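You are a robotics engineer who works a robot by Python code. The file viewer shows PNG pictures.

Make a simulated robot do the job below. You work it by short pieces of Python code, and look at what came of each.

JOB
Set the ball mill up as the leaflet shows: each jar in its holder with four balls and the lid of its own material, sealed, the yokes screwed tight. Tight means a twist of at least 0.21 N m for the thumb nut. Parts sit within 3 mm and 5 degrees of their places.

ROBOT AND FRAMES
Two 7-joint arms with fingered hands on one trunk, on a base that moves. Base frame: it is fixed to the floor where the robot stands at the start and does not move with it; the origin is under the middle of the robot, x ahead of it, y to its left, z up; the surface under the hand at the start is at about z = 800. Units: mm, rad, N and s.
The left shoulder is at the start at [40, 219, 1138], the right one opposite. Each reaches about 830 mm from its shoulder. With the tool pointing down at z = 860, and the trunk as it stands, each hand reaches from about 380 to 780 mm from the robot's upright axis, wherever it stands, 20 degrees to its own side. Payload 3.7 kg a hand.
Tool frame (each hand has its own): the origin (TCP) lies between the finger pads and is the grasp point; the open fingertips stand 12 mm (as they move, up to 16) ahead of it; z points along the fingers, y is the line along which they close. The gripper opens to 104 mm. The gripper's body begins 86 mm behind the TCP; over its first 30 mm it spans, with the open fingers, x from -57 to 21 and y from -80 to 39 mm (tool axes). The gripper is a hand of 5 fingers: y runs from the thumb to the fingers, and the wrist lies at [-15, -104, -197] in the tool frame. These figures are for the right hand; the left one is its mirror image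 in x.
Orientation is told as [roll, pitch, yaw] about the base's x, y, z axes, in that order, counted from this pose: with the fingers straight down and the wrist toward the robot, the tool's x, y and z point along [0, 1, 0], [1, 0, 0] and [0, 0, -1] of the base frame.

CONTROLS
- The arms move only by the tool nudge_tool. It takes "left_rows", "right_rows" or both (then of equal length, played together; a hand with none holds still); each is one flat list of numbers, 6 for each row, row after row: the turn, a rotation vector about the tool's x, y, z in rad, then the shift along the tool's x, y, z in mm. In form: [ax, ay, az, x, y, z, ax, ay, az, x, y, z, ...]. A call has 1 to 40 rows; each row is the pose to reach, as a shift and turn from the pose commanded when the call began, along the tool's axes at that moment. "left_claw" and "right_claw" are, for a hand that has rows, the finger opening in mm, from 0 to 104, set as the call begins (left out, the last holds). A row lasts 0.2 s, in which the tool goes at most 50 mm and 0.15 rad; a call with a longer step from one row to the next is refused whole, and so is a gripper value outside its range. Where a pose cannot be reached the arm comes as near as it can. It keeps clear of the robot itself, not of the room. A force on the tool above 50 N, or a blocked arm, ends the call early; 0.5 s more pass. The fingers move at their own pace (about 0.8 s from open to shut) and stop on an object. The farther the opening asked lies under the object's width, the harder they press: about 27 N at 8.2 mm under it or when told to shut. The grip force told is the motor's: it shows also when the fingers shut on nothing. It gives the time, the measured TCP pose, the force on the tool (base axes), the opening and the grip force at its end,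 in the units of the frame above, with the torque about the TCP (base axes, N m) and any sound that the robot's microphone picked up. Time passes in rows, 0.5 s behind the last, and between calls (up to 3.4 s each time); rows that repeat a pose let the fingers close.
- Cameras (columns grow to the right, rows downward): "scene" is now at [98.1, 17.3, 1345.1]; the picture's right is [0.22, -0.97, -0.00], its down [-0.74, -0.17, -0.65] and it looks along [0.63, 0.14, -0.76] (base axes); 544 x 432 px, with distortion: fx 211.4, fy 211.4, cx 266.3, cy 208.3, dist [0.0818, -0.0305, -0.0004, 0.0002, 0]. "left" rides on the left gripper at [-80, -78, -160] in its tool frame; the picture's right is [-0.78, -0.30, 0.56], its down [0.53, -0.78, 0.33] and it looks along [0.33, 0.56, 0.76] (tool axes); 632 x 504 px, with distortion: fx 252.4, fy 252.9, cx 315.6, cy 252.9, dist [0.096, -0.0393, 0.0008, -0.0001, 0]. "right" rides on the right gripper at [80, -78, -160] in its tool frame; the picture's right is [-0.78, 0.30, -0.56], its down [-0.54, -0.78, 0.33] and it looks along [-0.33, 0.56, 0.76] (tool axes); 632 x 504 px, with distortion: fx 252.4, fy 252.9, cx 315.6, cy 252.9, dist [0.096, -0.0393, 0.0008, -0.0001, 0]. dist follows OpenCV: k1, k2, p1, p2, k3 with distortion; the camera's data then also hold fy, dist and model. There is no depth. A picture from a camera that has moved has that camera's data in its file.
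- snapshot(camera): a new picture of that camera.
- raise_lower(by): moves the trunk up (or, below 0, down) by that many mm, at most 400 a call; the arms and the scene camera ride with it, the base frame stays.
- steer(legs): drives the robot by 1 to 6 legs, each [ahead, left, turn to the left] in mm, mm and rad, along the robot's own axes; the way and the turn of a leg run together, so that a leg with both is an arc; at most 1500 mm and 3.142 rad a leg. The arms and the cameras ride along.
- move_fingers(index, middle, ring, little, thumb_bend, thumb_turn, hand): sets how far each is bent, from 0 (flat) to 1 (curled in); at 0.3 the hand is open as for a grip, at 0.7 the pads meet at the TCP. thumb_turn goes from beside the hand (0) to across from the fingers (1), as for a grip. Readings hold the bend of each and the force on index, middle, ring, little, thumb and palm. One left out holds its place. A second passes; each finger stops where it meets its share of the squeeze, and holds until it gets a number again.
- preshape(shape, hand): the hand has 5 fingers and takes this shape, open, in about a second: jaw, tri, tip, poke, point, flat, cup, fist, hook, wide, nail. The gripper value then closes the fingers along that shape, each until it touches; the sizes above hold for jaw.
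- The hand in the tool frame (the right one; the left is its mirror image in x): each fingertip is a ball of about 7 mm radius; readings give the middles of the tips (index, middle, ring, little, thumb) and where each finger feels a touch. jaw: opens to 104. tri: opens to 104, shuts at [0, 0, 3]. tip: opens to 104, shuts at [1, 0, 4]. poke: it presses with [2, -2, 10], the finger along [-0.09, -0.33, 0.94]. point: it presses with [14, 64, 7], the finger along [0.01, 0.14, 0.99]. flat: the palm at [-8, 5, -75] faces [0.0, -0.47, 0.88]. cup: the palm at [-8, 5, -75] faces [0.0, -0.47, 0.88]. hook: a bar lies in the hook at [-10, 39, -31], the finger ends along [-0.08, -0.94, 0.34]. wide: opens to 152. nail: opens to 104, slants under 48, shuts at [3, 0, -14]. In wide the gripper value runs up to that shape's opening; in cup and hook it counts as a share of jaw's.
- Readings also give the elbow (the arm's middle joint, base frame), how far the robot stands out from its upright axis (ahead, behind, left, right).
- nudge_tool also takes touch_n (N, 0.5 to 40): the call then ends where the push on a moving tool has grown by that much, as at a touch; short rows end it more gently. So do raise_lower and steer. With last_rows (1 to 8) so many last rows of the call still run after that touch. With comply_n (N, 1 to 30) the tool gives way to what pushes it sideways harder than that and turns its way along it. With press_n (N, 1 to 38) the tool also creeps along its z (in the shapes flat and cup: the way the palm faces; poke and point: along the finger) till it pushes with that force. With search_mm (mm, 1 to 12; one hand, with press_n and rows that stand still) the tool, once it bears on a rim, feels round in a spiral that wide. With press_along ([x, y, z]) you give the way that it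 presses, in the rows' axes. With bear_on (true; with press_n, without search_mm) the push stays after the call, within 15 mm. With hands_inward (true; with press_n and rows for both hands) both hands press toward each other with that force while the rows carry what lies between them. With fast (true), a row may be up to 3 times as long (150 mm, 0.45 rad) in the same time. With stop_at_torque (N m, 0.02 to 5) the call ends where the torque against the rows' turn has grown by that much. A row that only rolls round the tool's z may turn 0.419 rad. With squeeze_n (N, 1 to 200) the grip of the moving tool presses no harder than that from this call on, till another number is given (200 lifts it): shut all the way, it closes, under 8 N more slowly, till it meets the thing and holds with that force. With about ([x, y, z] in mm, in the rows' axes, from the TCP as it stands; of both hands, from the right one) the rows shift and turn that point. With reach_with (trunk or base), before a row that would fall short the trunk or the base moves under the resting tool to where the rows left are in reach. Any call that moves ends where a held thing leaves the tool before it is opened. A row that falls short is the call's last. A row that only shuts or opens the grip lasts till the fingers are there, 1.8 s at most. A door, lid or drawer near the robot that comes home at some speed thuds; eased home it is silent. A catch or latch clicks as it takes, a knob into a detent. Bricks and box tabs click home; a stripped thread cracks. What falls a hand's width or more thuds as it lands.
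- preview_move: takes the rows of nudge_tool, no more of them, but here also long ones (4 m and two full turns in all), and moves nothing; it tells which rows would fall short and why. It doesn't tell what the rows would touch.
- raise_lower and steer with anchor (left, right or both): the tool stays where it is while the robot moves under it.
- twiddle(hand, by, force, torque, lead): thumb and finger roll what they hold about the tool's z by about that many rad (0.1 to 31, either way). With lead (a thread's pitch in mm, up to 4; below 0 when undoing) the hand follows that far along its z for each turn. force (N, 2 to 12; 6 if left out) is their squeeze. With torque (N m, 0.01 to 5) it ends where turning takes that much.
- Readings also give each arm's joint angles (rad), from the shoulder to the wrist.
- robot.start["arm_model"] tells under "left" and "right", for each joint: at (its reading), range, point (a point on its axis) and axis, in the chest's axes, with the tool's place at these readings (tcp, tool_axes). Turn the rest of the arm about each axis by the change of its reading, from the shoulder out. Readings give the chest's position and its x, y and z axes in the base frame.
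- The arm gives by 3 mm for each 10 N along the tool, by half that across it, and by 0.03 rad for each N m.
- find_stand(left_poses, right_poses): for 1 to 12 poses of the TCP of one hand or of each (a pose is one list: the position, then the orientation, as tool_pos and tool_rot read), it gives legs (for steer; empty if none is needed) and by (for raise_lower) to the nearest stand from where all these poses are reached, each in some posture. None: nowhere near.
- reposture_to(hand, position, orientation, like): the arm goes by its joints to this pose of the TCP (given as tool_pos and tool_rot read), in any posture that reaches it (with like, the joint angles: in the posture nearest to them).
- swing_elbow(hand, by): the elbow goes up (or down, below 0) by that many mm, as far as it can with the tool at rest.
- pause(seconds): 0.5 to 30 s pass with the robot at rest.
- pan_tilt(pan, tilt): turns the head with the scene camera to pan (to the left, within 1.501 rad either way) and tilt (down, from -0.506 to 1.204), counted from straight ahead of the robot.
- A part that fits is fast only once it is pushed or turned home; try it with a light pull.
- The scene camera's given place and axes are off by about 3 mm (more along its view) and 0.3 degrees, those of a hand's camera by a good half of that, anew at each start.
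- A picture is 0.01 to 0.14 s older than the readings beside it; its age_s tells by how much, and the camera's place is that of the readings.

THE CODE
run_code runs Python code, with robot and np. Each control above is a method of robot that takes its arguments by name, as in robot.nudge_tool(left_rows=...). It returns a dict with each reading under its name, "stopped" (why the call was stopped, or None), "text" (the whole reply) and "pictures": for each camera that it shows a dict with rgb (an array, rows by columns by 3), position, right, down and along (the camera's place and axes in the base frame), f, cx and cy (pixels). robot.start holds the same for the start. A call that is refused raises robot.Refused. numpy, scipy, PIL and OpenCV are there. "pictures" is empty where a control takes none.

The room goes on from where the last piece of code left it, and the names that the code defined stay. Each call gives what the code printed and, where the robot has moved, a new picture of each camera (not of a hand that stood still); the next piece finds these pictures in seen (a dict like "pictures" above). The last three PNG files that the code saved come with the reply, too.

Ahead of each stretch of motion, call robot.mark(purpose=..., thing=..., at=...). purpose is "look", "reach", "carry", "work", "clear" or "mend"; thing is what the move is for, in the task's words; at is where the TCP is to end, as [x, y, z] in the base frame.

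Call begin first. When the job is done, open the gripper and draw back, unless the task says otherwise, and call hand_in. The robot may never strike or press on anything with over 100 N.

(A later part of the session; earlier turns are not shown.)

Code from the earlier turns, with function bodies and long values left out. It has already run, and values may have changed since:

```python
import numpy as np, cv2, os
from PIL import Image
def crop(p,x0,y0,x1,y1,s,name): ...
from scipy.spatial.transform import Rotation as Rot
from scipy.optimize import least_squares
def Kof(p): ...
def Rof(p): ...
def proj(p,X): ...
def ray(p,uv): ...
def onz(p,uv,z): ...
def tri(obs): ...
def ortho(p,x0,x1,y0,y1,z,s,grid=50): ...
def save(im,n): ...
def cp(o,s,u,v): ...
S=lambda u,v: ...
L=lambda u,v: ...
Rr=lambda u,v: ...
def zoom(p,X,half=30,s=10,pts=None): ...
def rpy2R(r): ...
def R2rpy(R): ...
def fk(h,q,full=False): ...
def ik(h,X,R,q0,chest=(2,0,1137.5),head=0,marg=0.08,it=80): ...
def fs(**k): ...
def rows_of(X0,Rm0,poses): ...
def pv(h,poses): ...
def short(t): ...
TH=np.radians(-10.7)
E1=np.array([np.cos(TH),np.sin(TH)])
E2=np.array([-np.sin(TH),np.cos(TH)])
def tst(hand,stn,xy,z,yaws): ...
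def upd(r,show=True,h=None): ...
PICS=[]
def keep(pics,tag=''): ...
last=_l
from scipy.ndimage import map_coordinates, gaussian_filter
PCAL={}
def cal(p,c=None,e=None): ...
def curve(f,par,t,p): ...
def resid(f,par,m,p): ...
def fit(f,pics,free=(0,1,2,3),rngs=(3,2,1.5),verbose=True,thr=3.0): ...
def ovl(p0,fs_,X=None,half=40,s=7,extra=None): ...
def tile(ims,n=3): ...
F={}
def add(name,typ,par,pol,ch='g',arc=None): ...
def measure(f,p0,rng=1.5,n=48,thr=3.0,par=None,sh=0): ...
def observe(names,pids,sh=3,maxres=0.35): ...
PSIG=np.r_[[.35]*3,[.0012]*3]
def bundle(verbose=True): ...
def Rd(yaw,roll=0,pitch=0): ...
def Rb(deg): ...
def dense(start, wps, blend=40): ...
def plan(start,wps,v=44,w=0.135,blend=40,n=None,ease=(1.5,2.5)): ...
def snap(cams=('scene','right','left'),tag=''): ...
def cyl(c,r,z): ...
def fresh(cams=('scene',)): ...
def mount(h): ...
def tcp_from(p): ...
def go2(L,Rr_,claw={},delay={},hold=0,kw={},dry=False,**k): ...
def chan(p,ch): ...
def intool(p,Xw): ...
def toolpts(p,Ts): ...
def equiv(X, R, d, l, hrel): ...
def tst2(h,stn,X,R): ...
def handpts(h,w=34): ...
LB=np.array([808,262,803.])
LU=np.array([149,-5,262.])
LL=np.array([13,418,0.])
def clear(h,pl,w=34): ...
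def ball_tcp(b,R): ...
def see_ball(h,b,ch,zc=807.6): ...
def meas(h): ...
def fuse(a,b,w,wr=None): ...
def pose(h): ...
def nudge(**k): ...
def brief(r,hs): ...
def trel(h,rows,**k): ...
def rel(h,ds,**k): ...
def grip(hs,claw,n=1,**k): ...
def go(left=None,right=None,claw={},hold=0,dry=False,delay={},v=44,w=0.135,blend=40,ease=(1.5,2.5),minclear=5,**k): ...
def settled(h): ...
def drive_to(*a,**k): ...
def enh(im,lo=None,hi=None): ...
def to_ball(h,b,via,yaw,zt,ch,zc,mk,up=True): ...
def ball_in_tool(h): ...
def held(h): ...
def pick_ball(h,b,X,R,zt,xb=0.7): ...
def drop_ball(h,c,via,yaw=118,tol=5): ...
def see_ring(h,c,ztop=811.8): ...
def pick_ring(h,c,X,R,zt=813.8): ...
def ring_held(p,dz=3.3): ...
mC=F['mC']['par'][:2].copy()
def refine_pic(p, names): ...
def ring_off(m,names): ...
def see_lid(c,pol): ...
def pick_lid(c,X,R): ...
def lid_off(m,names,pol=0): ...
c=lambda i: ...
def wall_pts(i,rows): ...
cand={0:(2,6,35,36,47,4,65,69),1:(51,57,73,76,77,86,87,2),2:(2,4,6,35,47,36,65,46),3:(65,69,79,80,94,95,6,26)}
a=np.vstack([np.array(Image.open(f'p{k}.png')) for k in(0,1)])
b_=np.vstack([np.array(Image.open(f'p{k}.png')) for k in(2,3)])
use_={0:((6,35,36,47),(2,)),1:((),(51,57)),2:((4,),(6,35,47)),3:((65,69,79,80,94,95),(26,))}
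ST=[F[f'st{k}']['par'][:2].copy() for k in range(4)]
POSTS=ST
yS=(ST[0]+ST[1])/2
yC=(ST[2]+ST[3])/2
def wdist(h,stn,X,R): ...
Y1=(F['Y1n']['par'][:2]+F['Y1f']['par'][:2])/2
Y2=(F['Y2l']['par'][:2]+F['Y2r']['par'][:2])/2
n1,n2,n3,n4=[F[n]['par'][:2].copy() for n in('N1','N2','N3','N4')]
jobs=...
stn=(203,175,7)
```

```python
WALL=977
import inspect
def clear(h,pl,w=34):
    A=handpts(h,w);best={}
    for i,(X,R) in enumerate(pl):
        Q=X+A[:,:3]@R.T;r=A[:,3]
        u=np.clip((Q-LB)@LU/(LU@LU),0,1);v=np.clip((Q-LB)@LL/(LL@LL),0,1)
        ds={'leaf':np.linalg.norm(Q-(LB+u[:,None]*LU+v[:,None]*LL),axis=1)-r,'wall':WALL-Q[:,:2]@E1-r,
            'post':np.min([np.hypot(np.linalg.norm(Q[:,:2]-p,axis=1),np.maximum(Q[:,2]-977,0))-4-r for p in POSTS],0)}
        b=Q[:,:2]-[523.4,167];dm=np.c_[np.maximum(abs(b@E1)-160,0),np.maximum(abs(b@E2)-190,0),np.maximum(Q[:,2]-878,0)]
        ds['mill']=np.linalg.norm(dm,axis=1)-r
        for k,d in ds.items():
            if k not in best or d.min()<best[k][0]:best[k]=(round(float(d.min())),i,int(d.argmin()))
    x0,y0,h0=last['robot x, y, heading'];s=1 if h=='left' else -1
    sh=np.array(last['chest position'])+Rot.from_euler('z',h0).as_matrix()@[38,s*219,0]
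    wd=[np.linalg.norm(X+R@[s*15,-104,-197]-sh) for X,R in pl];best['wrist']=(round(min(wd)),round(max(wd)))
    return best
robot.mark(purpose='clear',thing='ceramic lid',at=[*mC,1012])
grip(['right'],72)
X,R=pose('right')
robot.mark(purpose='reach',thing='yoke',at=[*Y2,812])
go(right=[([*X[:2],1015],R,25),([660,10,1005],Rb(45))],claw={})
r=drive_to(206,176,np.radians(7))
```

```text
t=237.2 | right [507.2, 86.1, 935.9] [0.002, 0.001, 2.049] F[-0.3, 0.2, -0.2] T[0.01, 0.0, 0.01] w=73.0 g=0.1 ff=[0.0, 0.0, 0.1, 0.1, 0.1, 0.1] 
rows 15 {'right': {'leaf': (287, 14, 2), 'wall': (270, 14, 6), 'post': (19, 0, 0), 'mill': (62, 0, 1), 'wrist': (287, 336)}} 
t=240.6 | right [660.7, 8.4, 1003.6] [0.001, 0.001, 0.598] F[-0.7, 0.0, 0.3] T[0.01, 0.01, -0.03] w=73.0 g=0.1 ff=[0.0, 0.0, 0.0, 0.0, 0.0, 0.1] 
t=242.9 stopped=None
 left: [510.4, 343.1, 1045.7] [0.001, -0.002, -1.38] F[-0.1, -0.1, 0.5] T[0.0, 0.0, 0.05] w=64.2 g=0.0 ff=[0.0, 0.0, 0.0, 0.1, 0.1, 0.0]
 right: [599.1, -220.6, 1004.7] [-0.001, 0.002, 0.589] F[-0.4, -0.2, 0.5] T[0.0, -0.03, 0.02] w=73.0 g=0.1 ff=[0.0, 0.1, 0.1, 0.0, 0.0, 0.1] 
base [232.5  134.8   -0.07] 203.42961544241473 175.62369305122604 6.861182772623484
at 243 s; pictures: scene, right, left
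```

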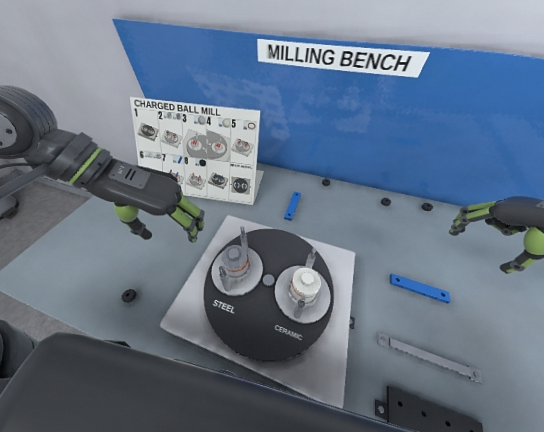

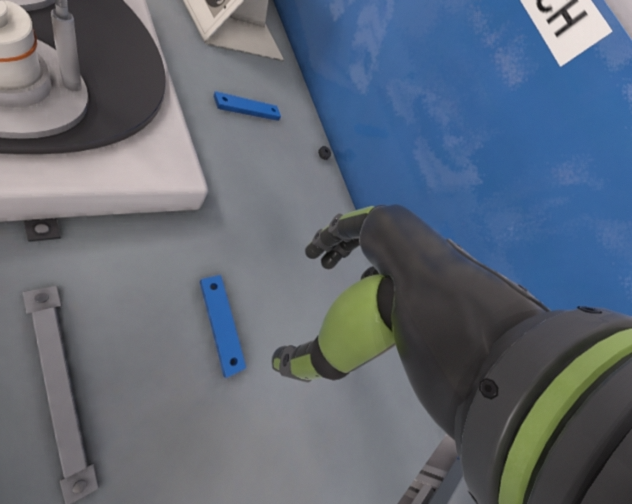

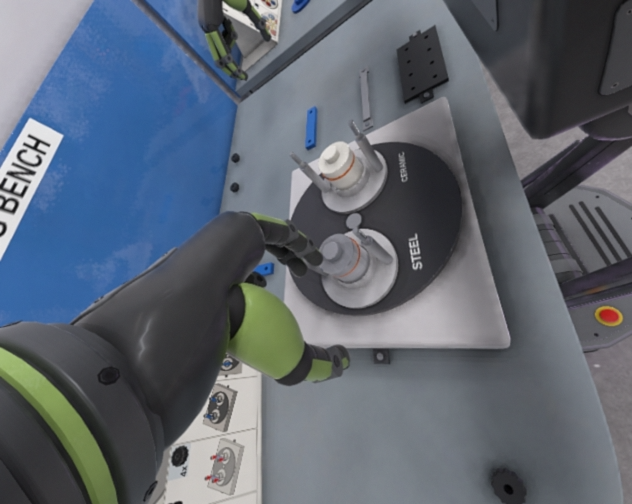

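```python
Q3=keep(seen,'stand3')
def yoke_pts(par,cam,dims):
    # par: x,y,ztop,theta,pitch(about cross axis),roll ; returns points, tangents, outward dirs, kind
    L,W,T,rh=dims;Rm=Rot.from_euler('ZYX',[par[3],par[4],par[5]]).as_matrix();cl=Rm.T@(cam-par[:3]);P_=[];Tn=[];O=[];Kd=[]
    for s in(1,-1):
        z=-T if s*cl[1]>W/2 else 0
        for x in np.arange(-L/2+3,L/2-2,3.):P_.append([x,s*W/2,z]);Tn.append([1,0,0]);O.append([0,s,0]);Kd.append(0)
        z=-T if s*cl[0]>L/2 else 0
        for y in np.arange(-W/2+3,W/2-2,2.):P_.append([s*L/2,y,z]);Tn.append([0,1,0]);O.append([s,0,0]);Kd.append(0)
        for t in np.arange(0,6.28,0.26):P_.append([s*50+rh*np.cos(t),rh*np.sin(t),0]);Tn.append([-np.sin(t),np.cos(t),0]);O.append([-np.cos(t),-np.sin(t),0]);Kd.append(1)
    return par[:3]+np.array(P_)@Rm.T,np.array(Tn)@Rm.T,np.array(O)@Rm.T,np.array(Kd)
YD=np.array([124,26,10.,4.7])
def fit_yoke(par,pics,free=(0,1,3),fdims=(),rngs=(4,2.5,1.5),holes=True,name='a.png',half=100,s=5):
    global YD
    par=np.array(par,float);dims=YD.copy();free=list(free);fdims=list(fdims)
    for rg in rngs:
        ms=[]
        for p0 in pics:
            p=cal(p0);P_,Tn,O,Kd=yoke_pts(par,p['position'],dims);uv=proj(p,P_);tg=proj(p,P_+0.3*Tn)-uv;out=proj(p,P_+0.3*O)-uv
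            nr=np.c_[tg[:,1],-tg[:,0]];nr/=np.linalg.norm(nr,axis=1,keepdims=True)+1e-9;nr*=np.sign((nr*out).sum(1))[:,None]
            im=p0['rgb'].astype(float);gb=gaussian_filter(im[...,2]-im[...,0],.5);gh=gaussian_filter(im[...,2],.5)
            sx=np.arange(-rg-.5,rg+.51,.1);pts=uv[:,None]+nr[:,None]*sx[None,:,None]
            v=np.where(Kd[:,None]==0,map_coordinates(gb,[pts[...,1],pts[...,0]],order=3,mode='nearest'),map_coordinates(gh,[pts[...,1],pts[...,0]],order=3,mode='nearest'))
            d=-(v[:,10:]-v[:,:-10]);i=d.argmax(1);ok=(d.max(1)>8)&(i>0)&(i<d.shape[1]-1)&(uv[:,0]>3)&(uv[:,1]>3)&(uv[:,0]<im.shape[1]-4)&(uv[:,1]<im.shape[0]-4)
            if not holes: ok&=Kd==0
            ms.append((p,ok,uv+nr*sx[5:-5][i][:,None],nr))
        def fun(x):
            q=par.copy();q[free]=x[:len(free)];dd=dims.copy();dd[fdims]=x[len(free):];o=[]
            for p,ok,uv,nr in ms:
                P_=yoke_pts(q,p['position'],dims)[0] if not fdims else yoke_pts_d(q,p['position'],dims,dd)
                o.append(((proj(p,P_)-uv)*nr).sum(1)[ok])
            return np.concatenate(o)
        r=least_squares(fun,np.r_[par[free],dims[fdims]],loss='cauchy',f_scale=0.3,x_scale=np.r_[np.array([1,1,1,.02,.02,.02])[free],np.ones(len(fdims))])
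        par[free]=r.x[:len(free)]
        if fdims: dims[fdims]=r.x[len(free):]
    if fdims: YD=dims
    print('yoke',par[:3],np.degrees(par[3:]),'dims',dims,'n',[int(m[1].sum()) for m in ms],'res',np.median(abs(r.fun)).round(2))
    if name: save(tile([zoom(p,par[:3],half,s,yoke_pts(par,p['position'],dims)[0]) for p,*_ in ms[:2]],min(2,len(ms))),name)
    return par
def yoke_pts_d(q,cam,d0,d1):
    P_,Tn,O,Kd=yoke_pts(q,cam,d0);Rm=Rot.from_euler('ZYX',q[3:]).as_matrix();l=(P_-q[:3])@Rm;o=O@Rm
    e=Kd==0;l[e]+=o[e]*np.array([d1[0]-d0[0],d1[1]-d0[1],0])/2;l[~e]-=o[~e]*(d1[3]-d0[3]);l[:,2]*=d1[2]/d0[2]
    return q[:3]+l@Rm.T
y2=fit_yoke([*Y2,811,np.radians(77.9),0,0],[PICS[4],Q3['right'],PICS[1]],free=(0,1,2,3),fdims=(0,1,2,3),name='b.png',half=70,s=6)
Rq=Rd(y2[3]-np.pi/2)
go(right=[([*y2[:2],900],Rq,30),([*y2[:2],838],Rq)],claw={'right':46},hold=1)
p,X,R=settled('right')
y2b=fit_yoke(y2,[p])
```

```text
yoke [ 593.47 -209.65  810.82] [77.84  0.    0.  ] dims [127.77  25.65   7.99   4.33] n [154, 154, 154] res 0.1
rows 10 {'right': {'leaf': (471, 9, 17), 'wall': (289, 0, 6), 'post': (154, 9, 17), 'mill': (118, 9, 17), 'wrist': (268, 332)}} 
t=245.2 | right [592.5, -206.4, 837.5] [0.0, 0.004, -0.209] F[-1.0, 0.1, 0.2] T[0.03, -0.02, -0.03] w=45.5 g=0.1 ff=[0.0, 0.0, 0.0, 0.1, 0.1, 0.0] 
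yoke [ 593.89 -210.39  810.82] [77.69  0.    0.  ] dims [127.77  25.65   7.99   4.33] n [81] res 0.23
at 245 s; pictures: scene, right, b.png, a.png
```

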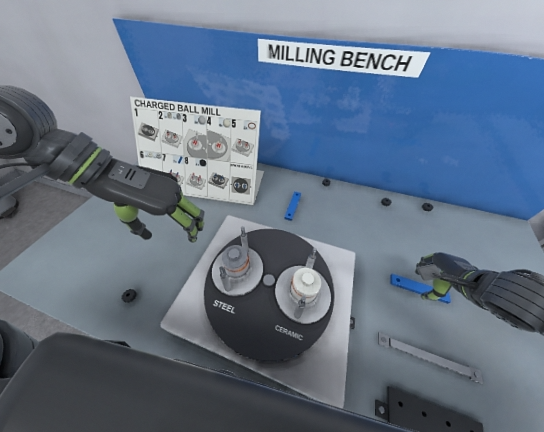

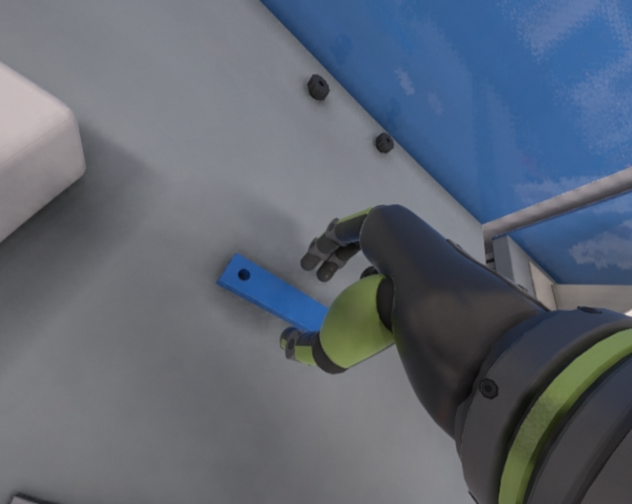

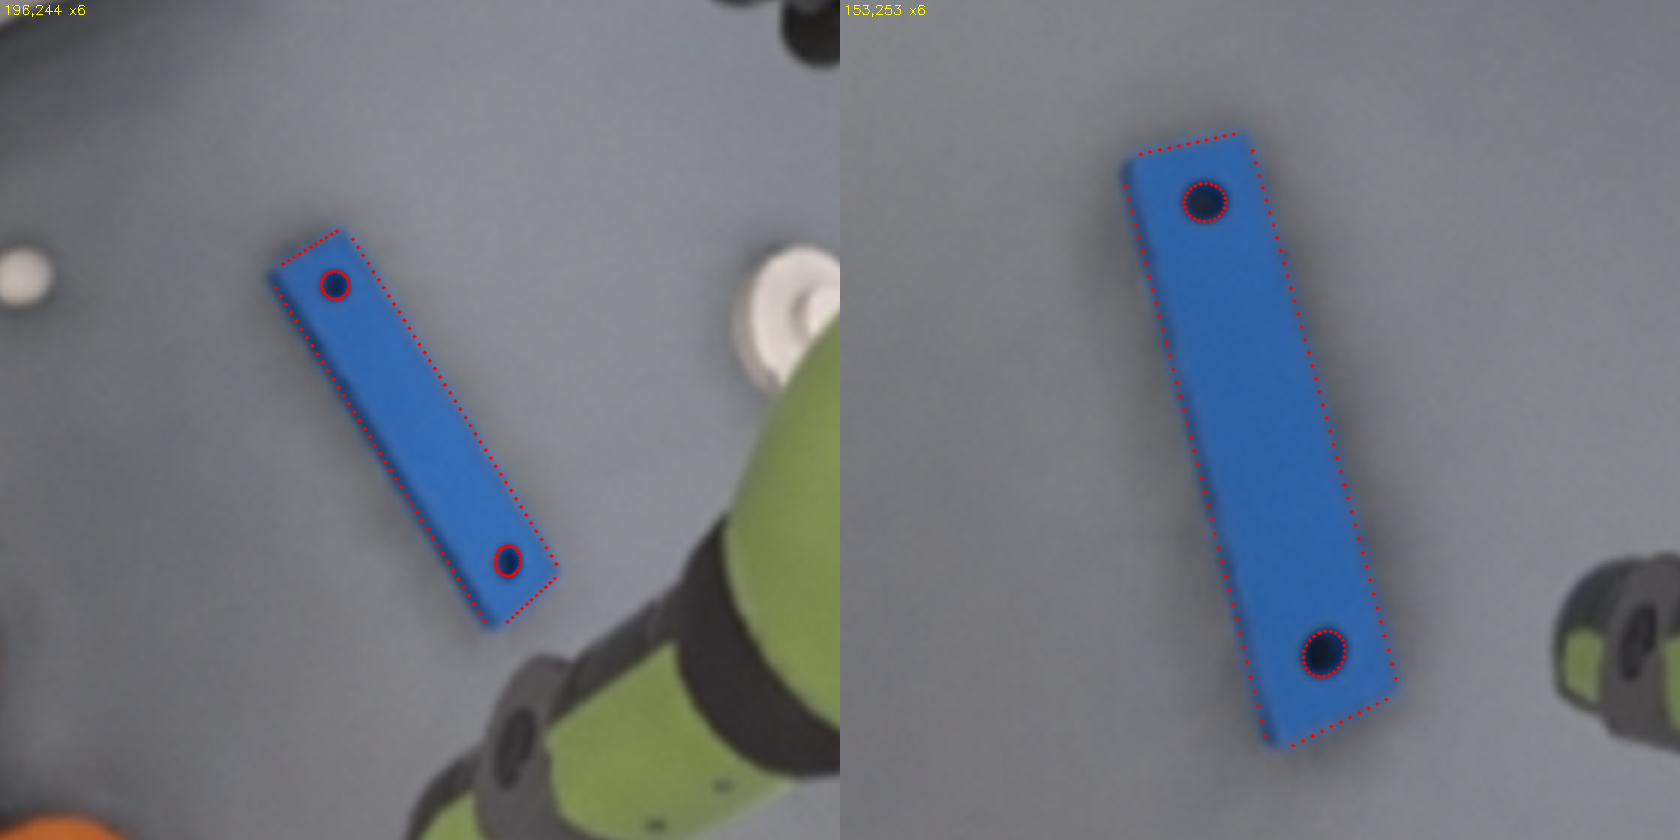

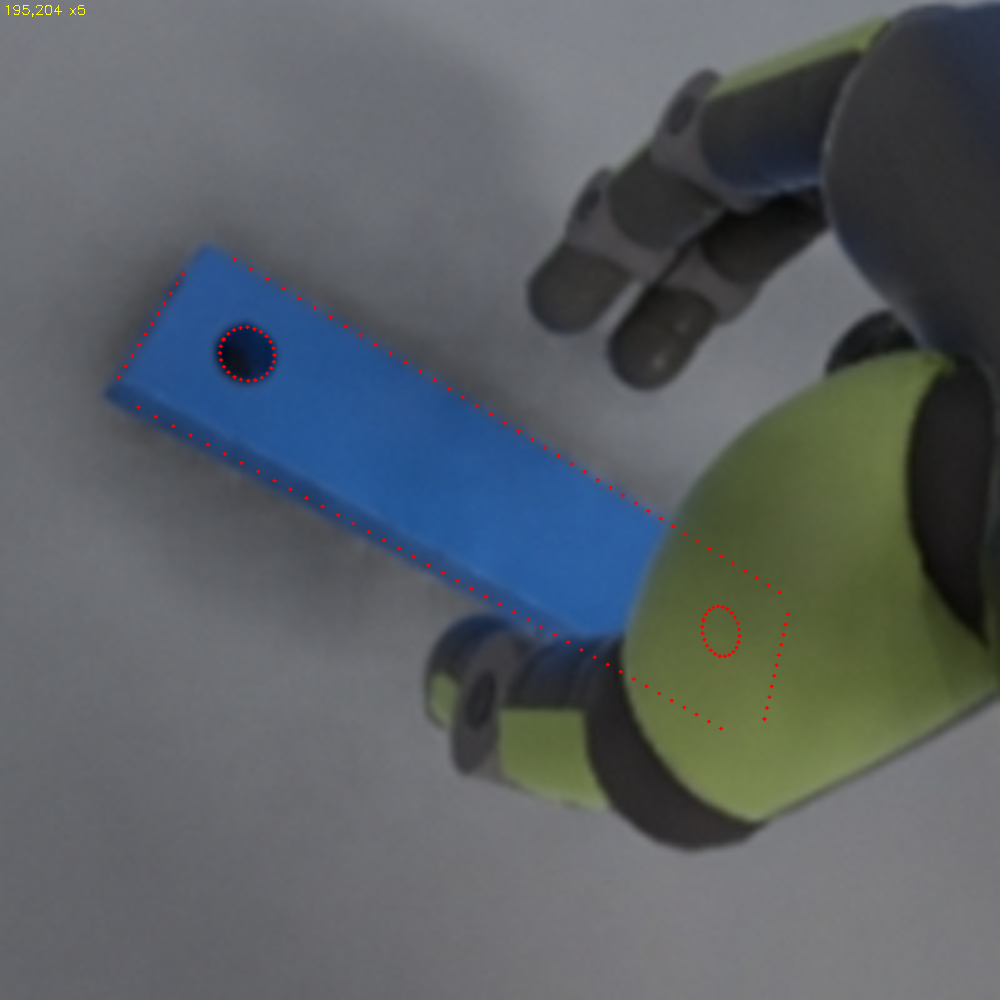

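```python
YD=np.array([128,26,10.,4.6])
y2b=fit_yoke(y2,[p],fdims=(0,1,2,3),name=None)
def pick_yoke(par,p):
    X,R=tcp_from(p);bt=R.T@(par[:3]-X);print('in tool',bt);dx,dy=bt[0]*0.85,bt[1]*0.85;dz=X[2]-812
    trel('right',[[dx*.6,dy*.6,6],[dx,dy,14],[dx,dy,dz-6],[dx,dy,dz-4]])
    r=trel('right',[[0,0,k] for k in(1.5,3,4,5,6,7)],touch_n=1.5)
    grip(['right'],10,n=2,squeeze_n=14);print(last['right_fingertips'],last.get('right_touch'))
pick_yoke(y2b,p)
p,X,R=settled('right');yg=fit_yoke(y2b,[p]);print(intool(p,yg[:3]),np.degrees(yg[3]-np.pi/2-R2rpy(tcp_from(p)[1])[2]))
```

```text
yoke [ 593.91 -210.23  810.82] [77.76  0.    0.  ] dims [126.94  25.81  11.19   4.7 ] n [97] res 0.09
in tool [-3.42  2.18 27.64]
t=246.3 | right [595.3, -211.1, 815.7] [0.0, 0.004, -0.209] F[-0.3, -0.4, 0.0] T[0.01, -0.01, -0.04] w=45.5 g=0.1 ff=[0.0, 0.0, 0.0, 0.0, 0.0, 0.0] 
t=247.8 STOP[stopped in row 5 (right hand): the force on the tool changed by as much as was asked; the commanded pose now l] | right [594.1, -211.3, 812.8] [0.0, 0.004, -0.209] F[0.0, -0.7, -0.3] T[-0.02, -0.01, 0.01] w=46.2 g=0.1 ff=[0.0, 0.1, 0.0, 0.0, 0.1, 0.0] 
t=249.3 | right [594.3, -211.2, 812.8] [0.0, 0.002, -0.209] F[0.1, 0.3, -0.1] T[0.0, 0.01, 0.01] w=21.6 g=13.9 ff=[6.3, 6.0, 0.0, 0.0, 12.4, 0.0] 
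[[8.9, 16.6, 4.1], [-9.4, 18.5, 3.7], [-24.6, -7.1, -62.4], [-36.4, -8.2, -67.7], [-0.2, -17.9, 3.4]] [[8.6, 12.5, 4.1], [-9.3, 13.0, 4.2], None, None, [-0.2, -12.7, 2.8]]
yoke [ 591.97 -210.08  810.82] [77.37  0.    0.  ] dims [126.94  25.81  11.19   4.7 ] n [83] res 0.1
[ 1.34 -1.43  0.19] -0.5179545700183176
at 249 s; pictures: scene, right, a.png
```

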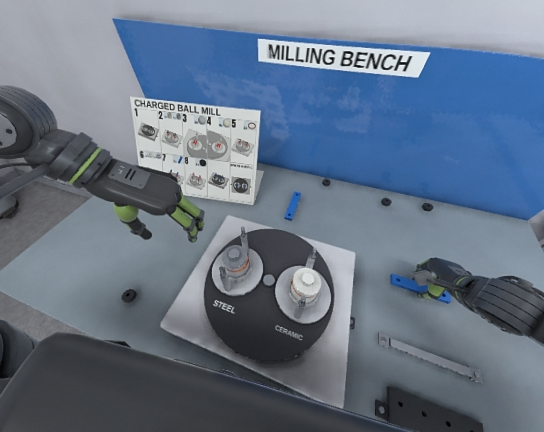

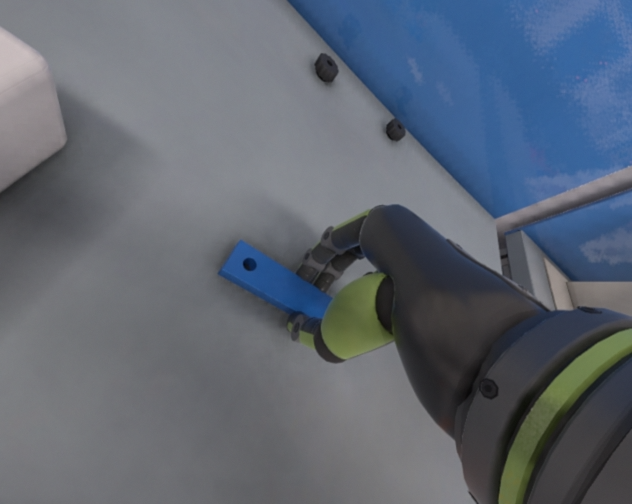

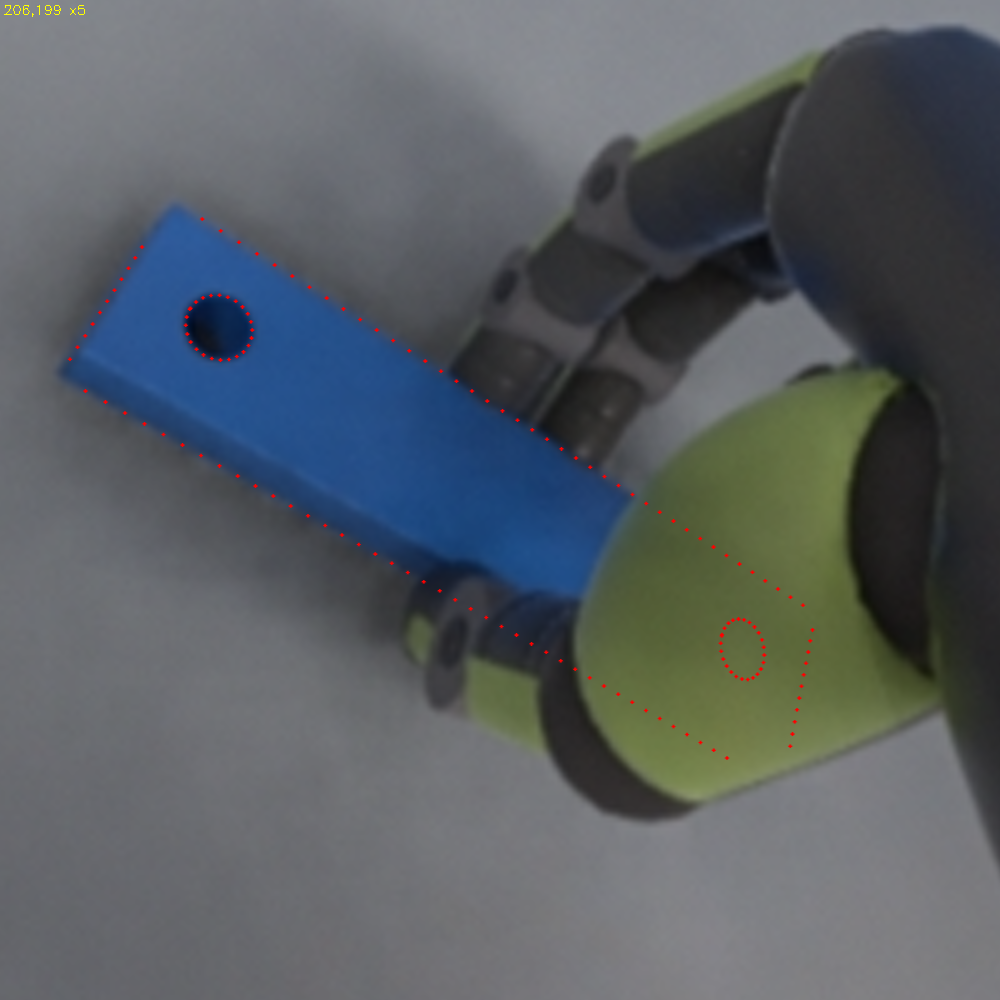

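```python
YD=np.array([127.4,25.9,10.6,4.7])
yT=np.array([1.3,-1.4]);ya=np.radians(-0.5)
def yoke_target(k0,k1):
    d=ST[k1]-ST[k0];th=np.arctan2(d[1],d[0])%(2*np.pi);Rq=Rd(th-np.pi/2-ya)
    return (ST[k0]+ST[k1])/2-Rq[:2,:2]@yT,Rq,th
t,Rq,thC=yoke_target(2,3);print(t,np.degrees(thC))
X,R=pose('right')
robot.mark(purpose='carry',thing='yoke',at=[*t,962])
go(right=[([*X[:2],860],R,25),([640,-110,985],Rb(55),60),([560,65,1015],Rq,45),([*t,1015],Rq,15),([*t,996],Rq)],hold=2,ease=(3,2.5))
p,X,R=settled('right');K=snap(('left','scene'))
save(tile([zoom(cal(p),[*yC,990],95,5),zoom(cal(K['left']),[*yC,985],63,7)[:950,:950] if False else cv2.resize(zoom(cal(K['left']),[*yC,985],60,8),(950,950))],2),'a.png')
```

```text
[509.47  89.77] 169.0407735282211
rows 18 {'right': {'leaf': (347, 14, 8), 'wall': (275, 8, 6), 'post': (21, 14, 0), 'mill': (92, 8, 0), 'wrist': (264, 326)}} 
t=254.0 | right [512.8, 90.0, 995.0] [0.001, -0.001, 1.383] F[0.3, 0.1, -1.4] T[0.03, 0.0, 0.02] w=21.6 g=14.0 ff=[6.3, 5.8, 0.0, 0.0, 12.1, 0.1] 
pics {'left': 102, 'scene': 103}
at 254 s; pictures: scene, right, a.png
```

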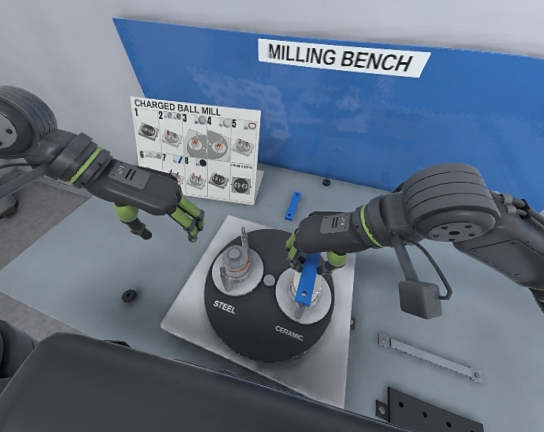

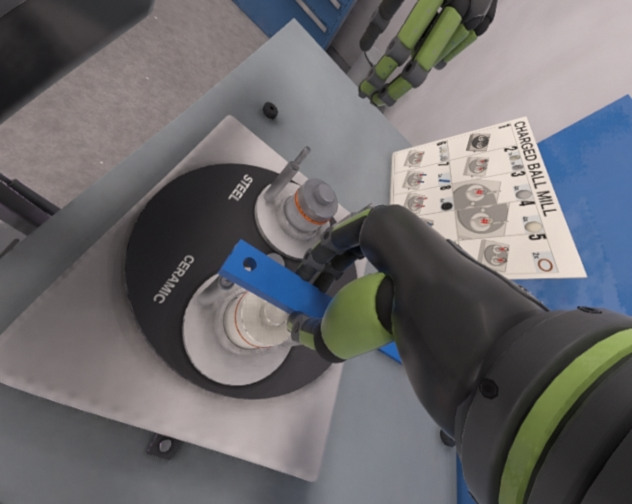

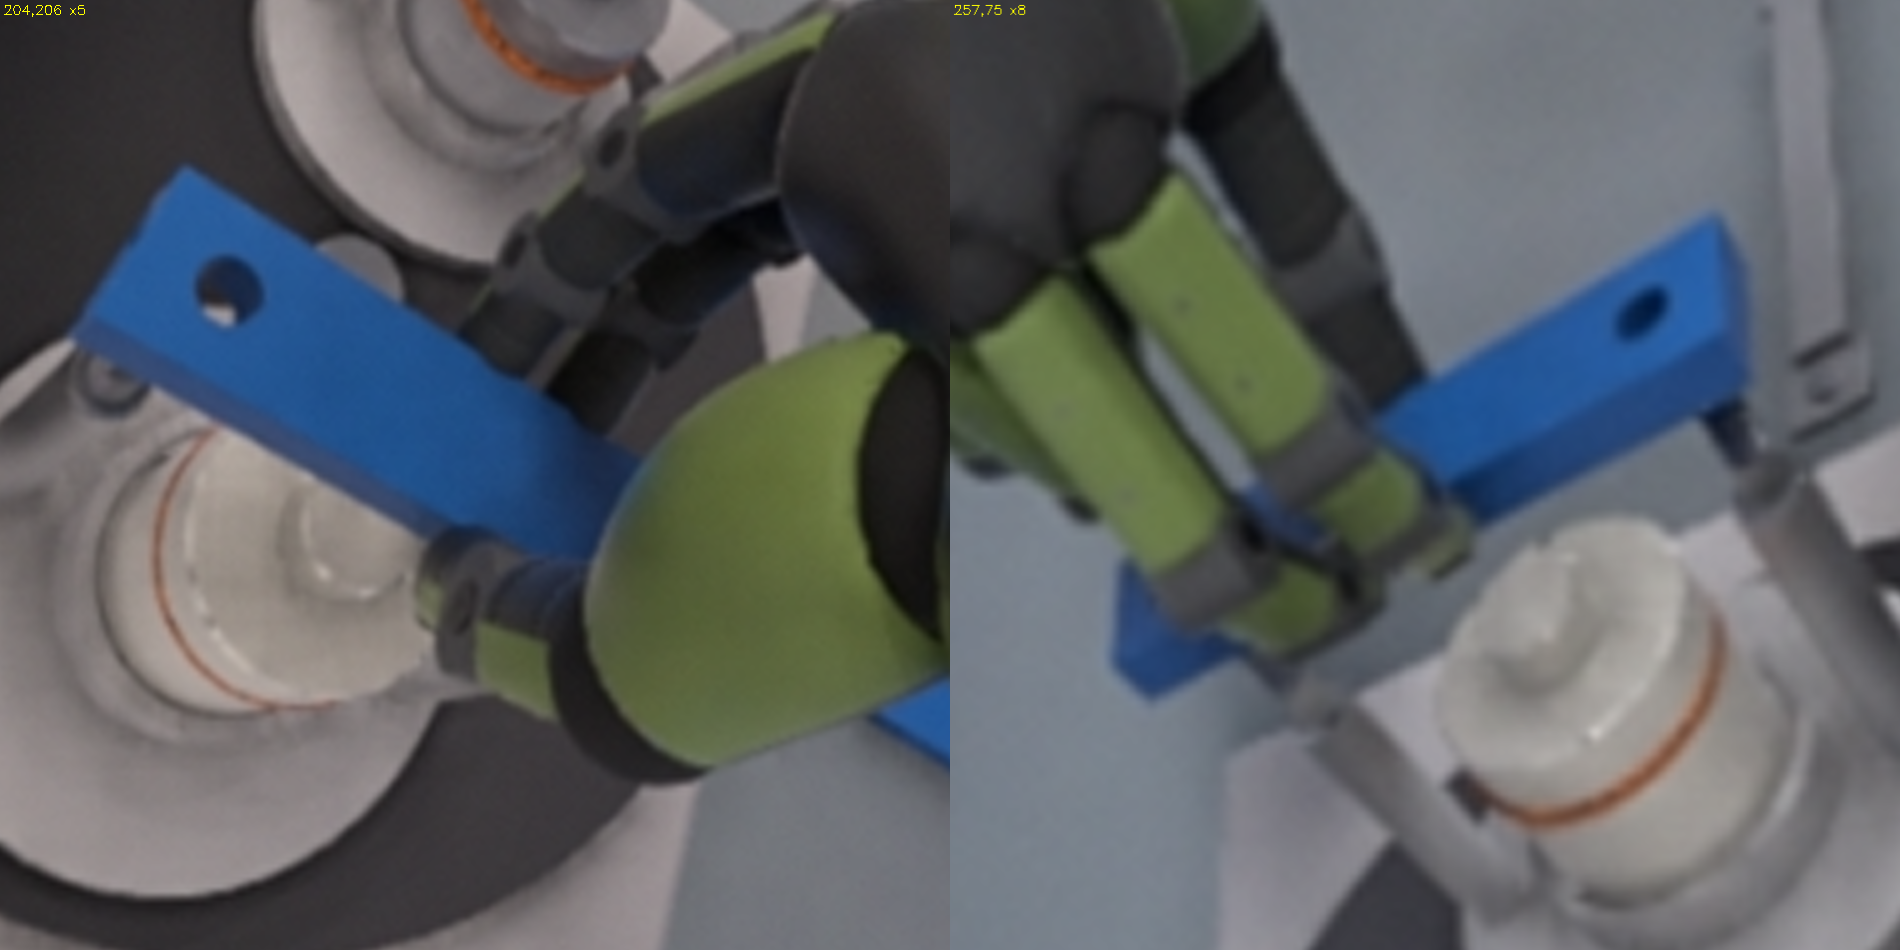

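```python
add('disc','circle',[523.3,166.8,871,146],1,arc=(np.pi,1.9))
q=onz(cal(PICS[2]),cp((260,90),5,1257,900),871);F['disc']['par'][3]=np.linalg.norm(q[:2]-[523.3,166.8]);print(F['disc']['par'])
fit(F['disc'],[PICS[i] for i in(0,2,4,6,35,47,36,65)],rngs=(4,2,1.5))
def refine_pic(p,names,verbose=False):
    ms=[(F[n],m) for n in names for m in [measure(F[n],p,sh=2)] if m]
    def fun(e): 
        q=cal(p,e=e*PSIG*1.5);return np.concatenate([resid(f,f['par'],m,q)/(0.25*np.sqrt(len(m['t'])/6)) for f,m in ms]+[e])
    r=least_squares(fun,np.zeros(6),loss='soft_l1',f_scale=0.5);PCAL[p['id']]=r.x*PSIG*1.5
    if verbose:print(p['cam'],r.x*1.5,[(f['name'],len(m['t']),np.median(abs(resid(f,f['par'],m,cal(p)))).round(2)) for f,m in ms])
def yoke_off(k0,k1,pr,others,names):
    for q in [pr]+others: refine_pic(q,names,True)
    X,R=tcp_from(pr);th=R2rpy(R)[2]+np.pi/2+ya
    par=np.r_[X[:2]+R[:2,:2]@yT,X[2]-0.7,th,0,0]
    par=fit_yoke(par,[pr]+others,free=(0,1,2,3,4),rngs=(4,2.5,1.5,1.2),half=90,s=5)
    Rm=Rot.from_euler('ZYX',par[3:]).as_matrix()
    hs=[par[:3]+Rm@[s*50,0,-10.3] for s in(-1,1)]
    for hh,k in zip(hs,(k0,k1)):print('hole',hh,'stud-hole',ST[k]-hh[:2])
    d=ST[k1]-ST[k0];dth=(np.arctan2(d[1],d[0])-par[3]+np.pi)%(2*np.pi)-np.pi
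    off=(ST[k0]+ST[k1])/2-(hs[0][:2]+hs[1][:2])/2;print('off',off,'dyaw',np.degrees(dth),'tcp',X,'cmd',pose('right')[0])
    return off,dth,par
off,dth,par=yoke_off(2,3,p,[K['left'],K['scene']],['plS','plC','hub','disc'])
```

```text
[523.3  166.8  871.   149.18]
disc [523.19 166.84 868.05 149.52] [(0, 46, 0.1), (2, 47, 0.1), (4, 23, 0.09), (6, 47, 0.1), (35, 47, 0.1), (47, 43, 0.1), (36, 42, 0.11), (65, 31, 0.11)]
right [-0.09  1.34  0.7   0.77  0.27 -0.27] [('plS', 24, np.float64(0.51)), ('plC', 18, np.float64(0.07)), ('hub', 22, np.float64(0.11)), ('disc', 25, np.float64(0.11))]
left [-1.32  0.54 -0.48  0.19  0.13 -0.32] [('plS', 34, np.float64(0.1)), ('plC', 32, np.float64(0.08)), ('hub', 45, np.float64(0.17)), ('disc', 35, np.float64(0.1))]
scene [-0.12  0.17 -0.15  0.59  0.07  0.52] [('plS', 45, np.float64(0.15)), ('plC', 40, np.float64(0.1)), ('hub', 48, np.float64(0.22)), ('disc', 37, np.float64(0.07))]
yoke [510.85  90.17 993.69] [168.74  -0.6    0.  ] dims [127.4  25.9  10.6   4.7] n [79, 95, 95] res 0.2
hole [559.78  80.43 982.87] stud-hole [-2.82 -1.29]
hole [461.71  99.96 983.91] stud-hole [-2.8  -1.83]
off [-2.81 -1.56] dyaw 0.30073250518940814 tcp [511.9   91.11 995.91] cmd [511.82  90.34 995.52]
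at 254 s; pictures: a.png
```

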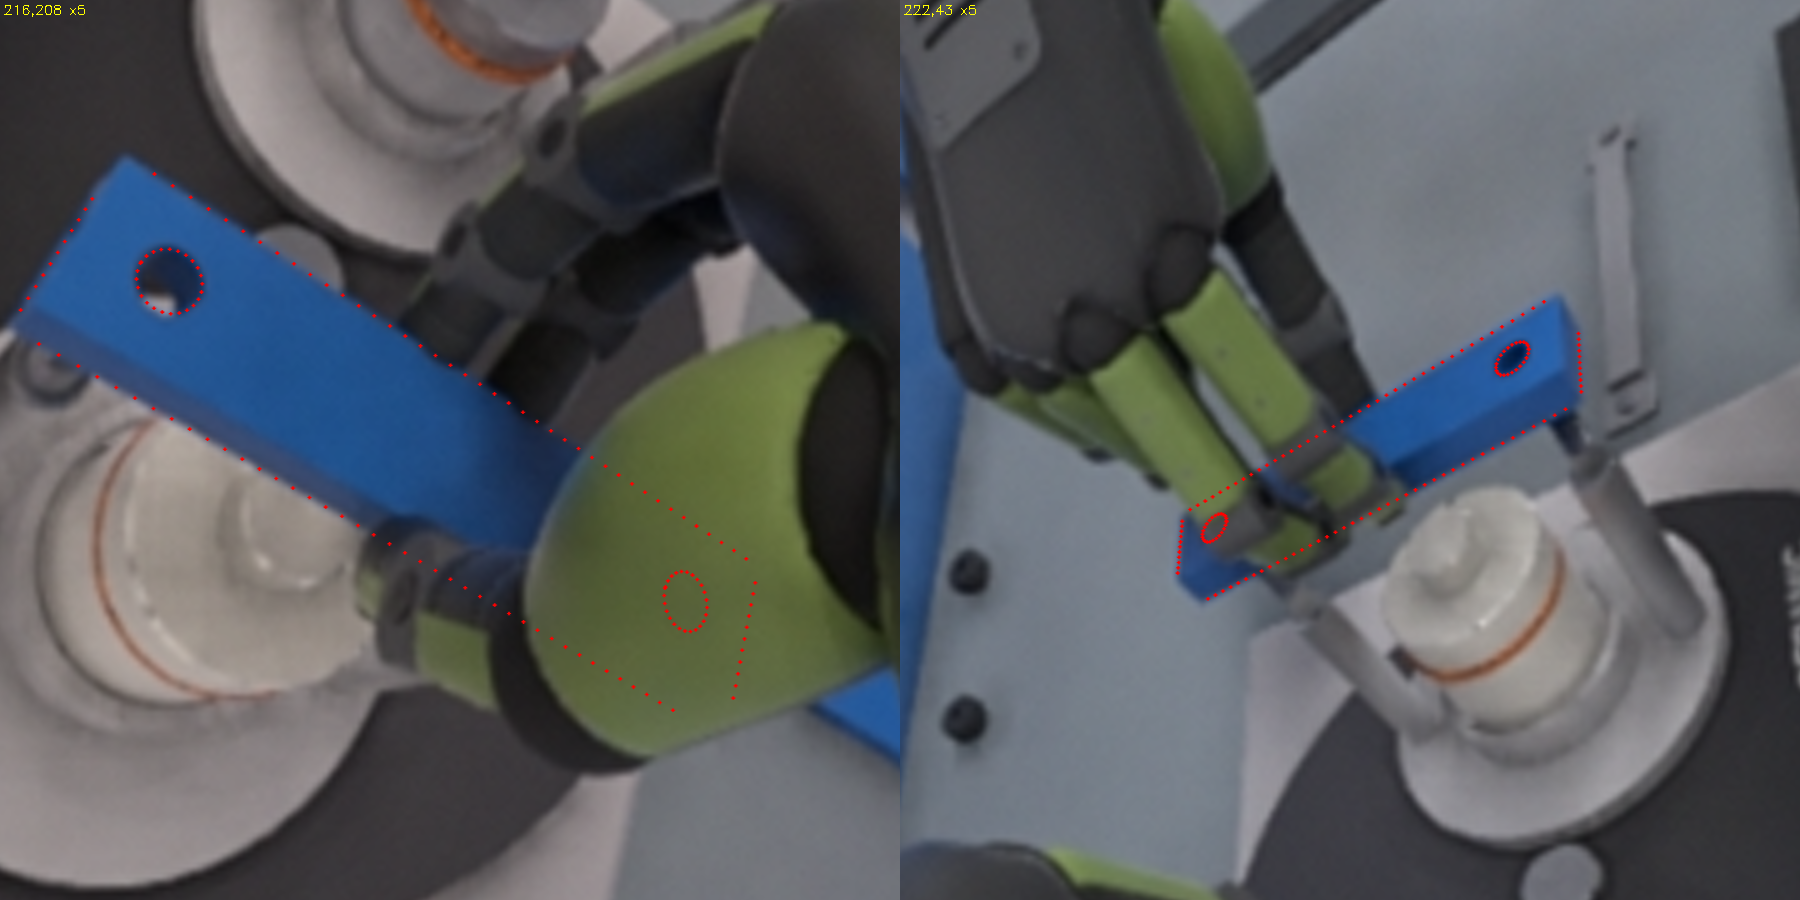

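```python
def adj(h,d,dyaw=0.,**k):
    R=pose(h)[1];v=R.T@np.array(d,float);w=R.T@np.array([0,0,dyaw])
    return trel(h,[np.r_[w,v]*0.6,np.r_[w,v]],**k)
adj('right',[-2.2,-1.2,-1],dth)
p,X,R=settled('right');K=snap(('left','scene'))
off,dth,par=yoke_off(2,3,p,[K['left'],K['scene']],['plS','plC','hub','disc'])
```

```text
t=254.6 | right [509.9, 89.3, 994.1] [0.0, 0.002, 1.389] F[0.3, 0.4, -1.1] T[0.02, 0.03, 0.01] w=21.6 g=14.3 ff=[6.4, 5.7, 0.0, 0.0, 12.0, 0.1] 
pics {'left': 105, 'scene': 106}
right [ 1.27 -0.53 -0.71 -0.77 -1.33 -1.22] [('plS', 23, np.float64(0.35)), ('plC', 17, np.float64(0.08)), ('hub', 24, np.float64(0.09)), ('disc', 25, np.float64(0.15))]
left [-0.85  0.71 -0.98  0.23  0.32 -0.16] [('plS', 34, np.float64(0.11)), ('plC', 31, np.float64(0.09)), ('hub', 45, np.float64(0.21)), ('disc', 35, np.float64(0.1))]
scene [-0.1   0.16 -0.17  0.63  0.14  0.74] [('plS', 46, np.float64(0.15)), ('plC', 39, np.float64(0.09)), ('hub', 48, np.float64(0.21)), ('disc', 38, np.float64(0.08))]
yoke [508.39  89.23 992.29] [169.16  -0.3    0.  ] dims [127.4  25.9  10.6   4.7] n [81, 98, 97] res 0.2
hole [557.45  79.84 981.73] stud-hole [-0.49 -0.7 ]
hole [459.23  98.65 982.25] stud-hole [-0.32 -0.52]
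off [-0.41 -0.61] dyaw -0.11970423364267438 tcp [509.38  89.36 993.37] cmd [509.61  89.26 994.  ]
at 255 s; pictures: scene, a.png
```

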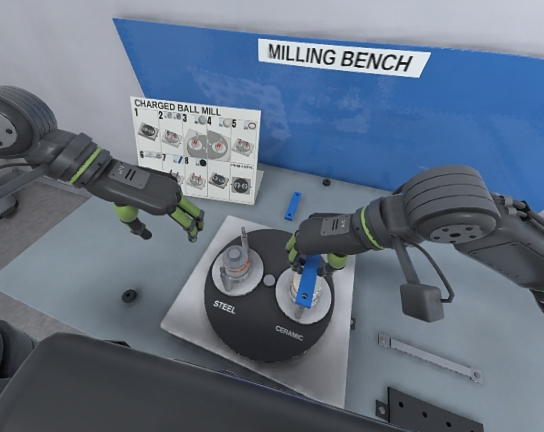

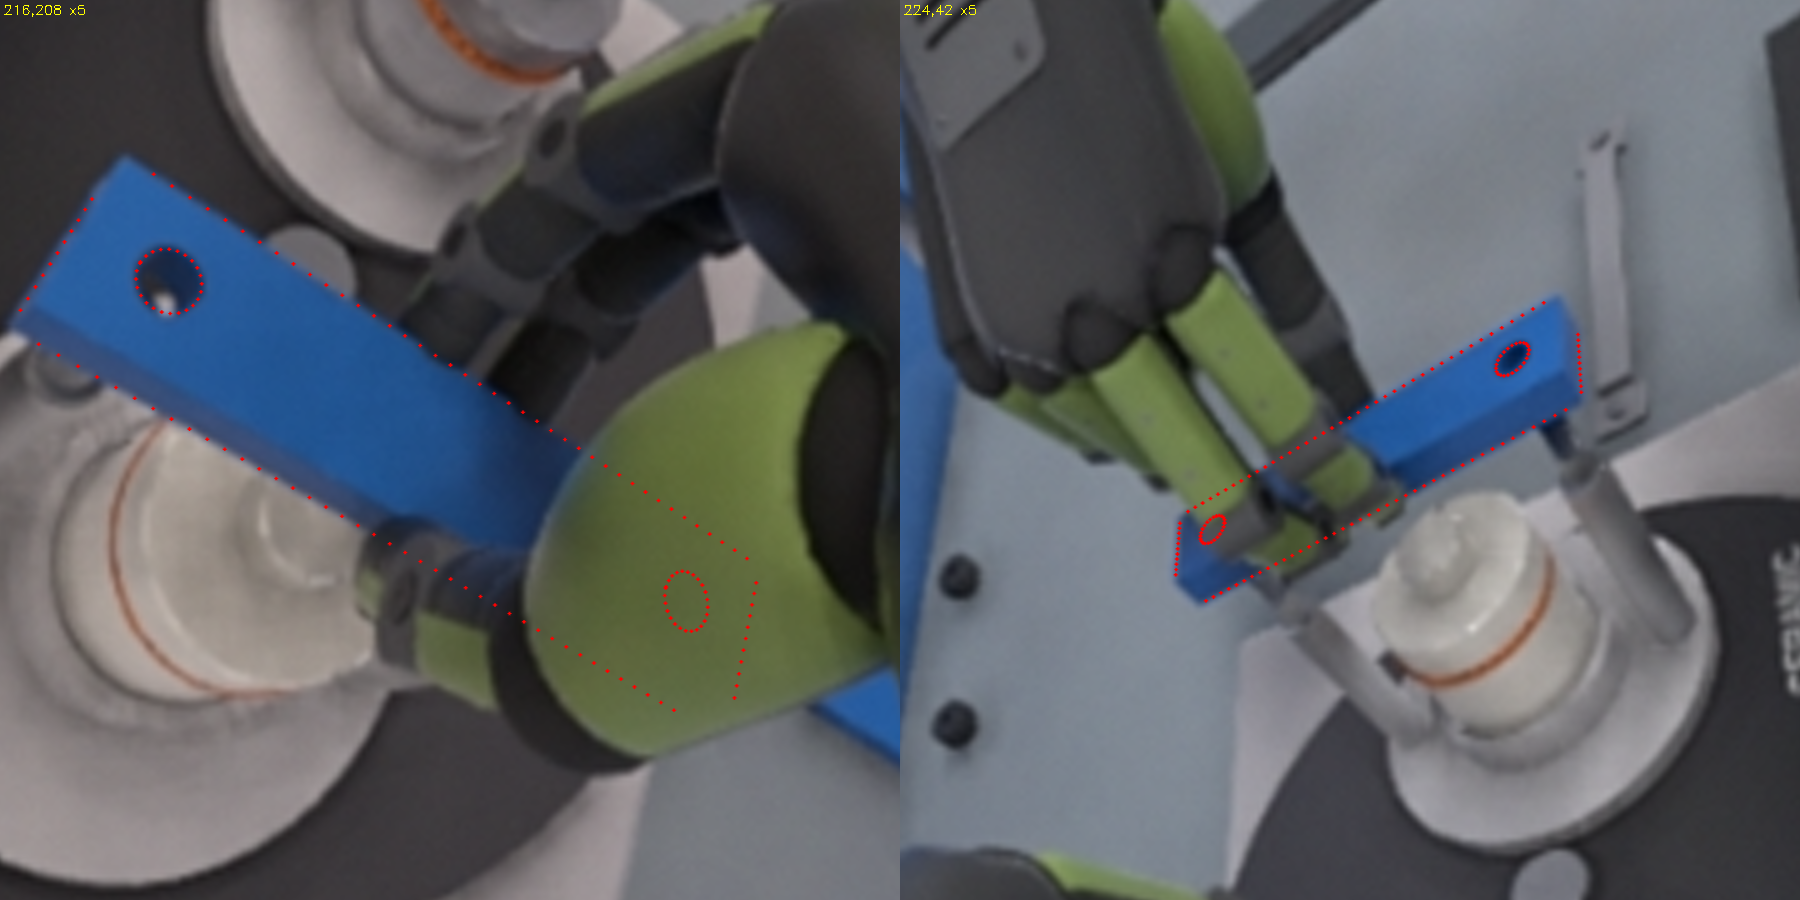

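```python
r=rel('right',[[-0.3,-0.4,-k] for k in(0.7,1.7,2.7,3.7,5,6.5,8)],touch_n=2)
p,X,R=settled('right');K=snap(('left','scene'))
off,dth,par=yoke_off(2,3,p,[K['left'],K['scene']],['plS','plC','hub','disc'])
```

```text
t=256.4 | right [508.7, 88.7, 985.2] [0.002, 0.003, 1.389] F[-0.2, -0.1, -1.1] T[0.0, 0.0, 0.02] w=21.6 g=14.3 ff=[6.3, 5.8, 0.0, 0.0, 12.2, 0.1] 
pics {'left': 108, 'scene': 109}
right [-0.17 -0.25  0.97 -0.49 -1.4  -1.21] [('plS', 23, np.float64(0.4)), ('plC', 16, np.float64(0.07)), ('hub', 32, np.float64(0.1)), ('disc', 26, np.float64(0.17))]
left [-0.74  0.65 -0.85  0.37  0.3  -0.3 ] [('plS', 35, np.float64(0.11)), ('plC', 34, np.float64(0.15)), ('hub', 44, np.float64(0.18)), ('disc', 36, np.float64(0.08))]
scene [-0.11  0.19 -0.05  0.61  0.12  0.84] [('plS', 46, np.float64(0.15)), ('plC', 36, np.float64(0.07)), ('hub', 48, np.float64(0.2)), ('disc', 38, np.float64(0.08))]
yoke [507.36  88.44 983.88] [169.19  -0.69   0.  ] dims [127.4  25.9  10.6   4.7] n [84, 103, 98] res 0.2
hole [556.35  79.09 972.98] stud-hole [0.61 0.05]
hole [458.13  97.85 974.18] stud-hole [0.78 0.28]
off [0.69 0.16] dyaw -0.1456863046090816 tcp [508.42  88.42 985.93] cmd [508.83  88.66 985.76]
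at 256 s; pictures: scene, right, a.png
```

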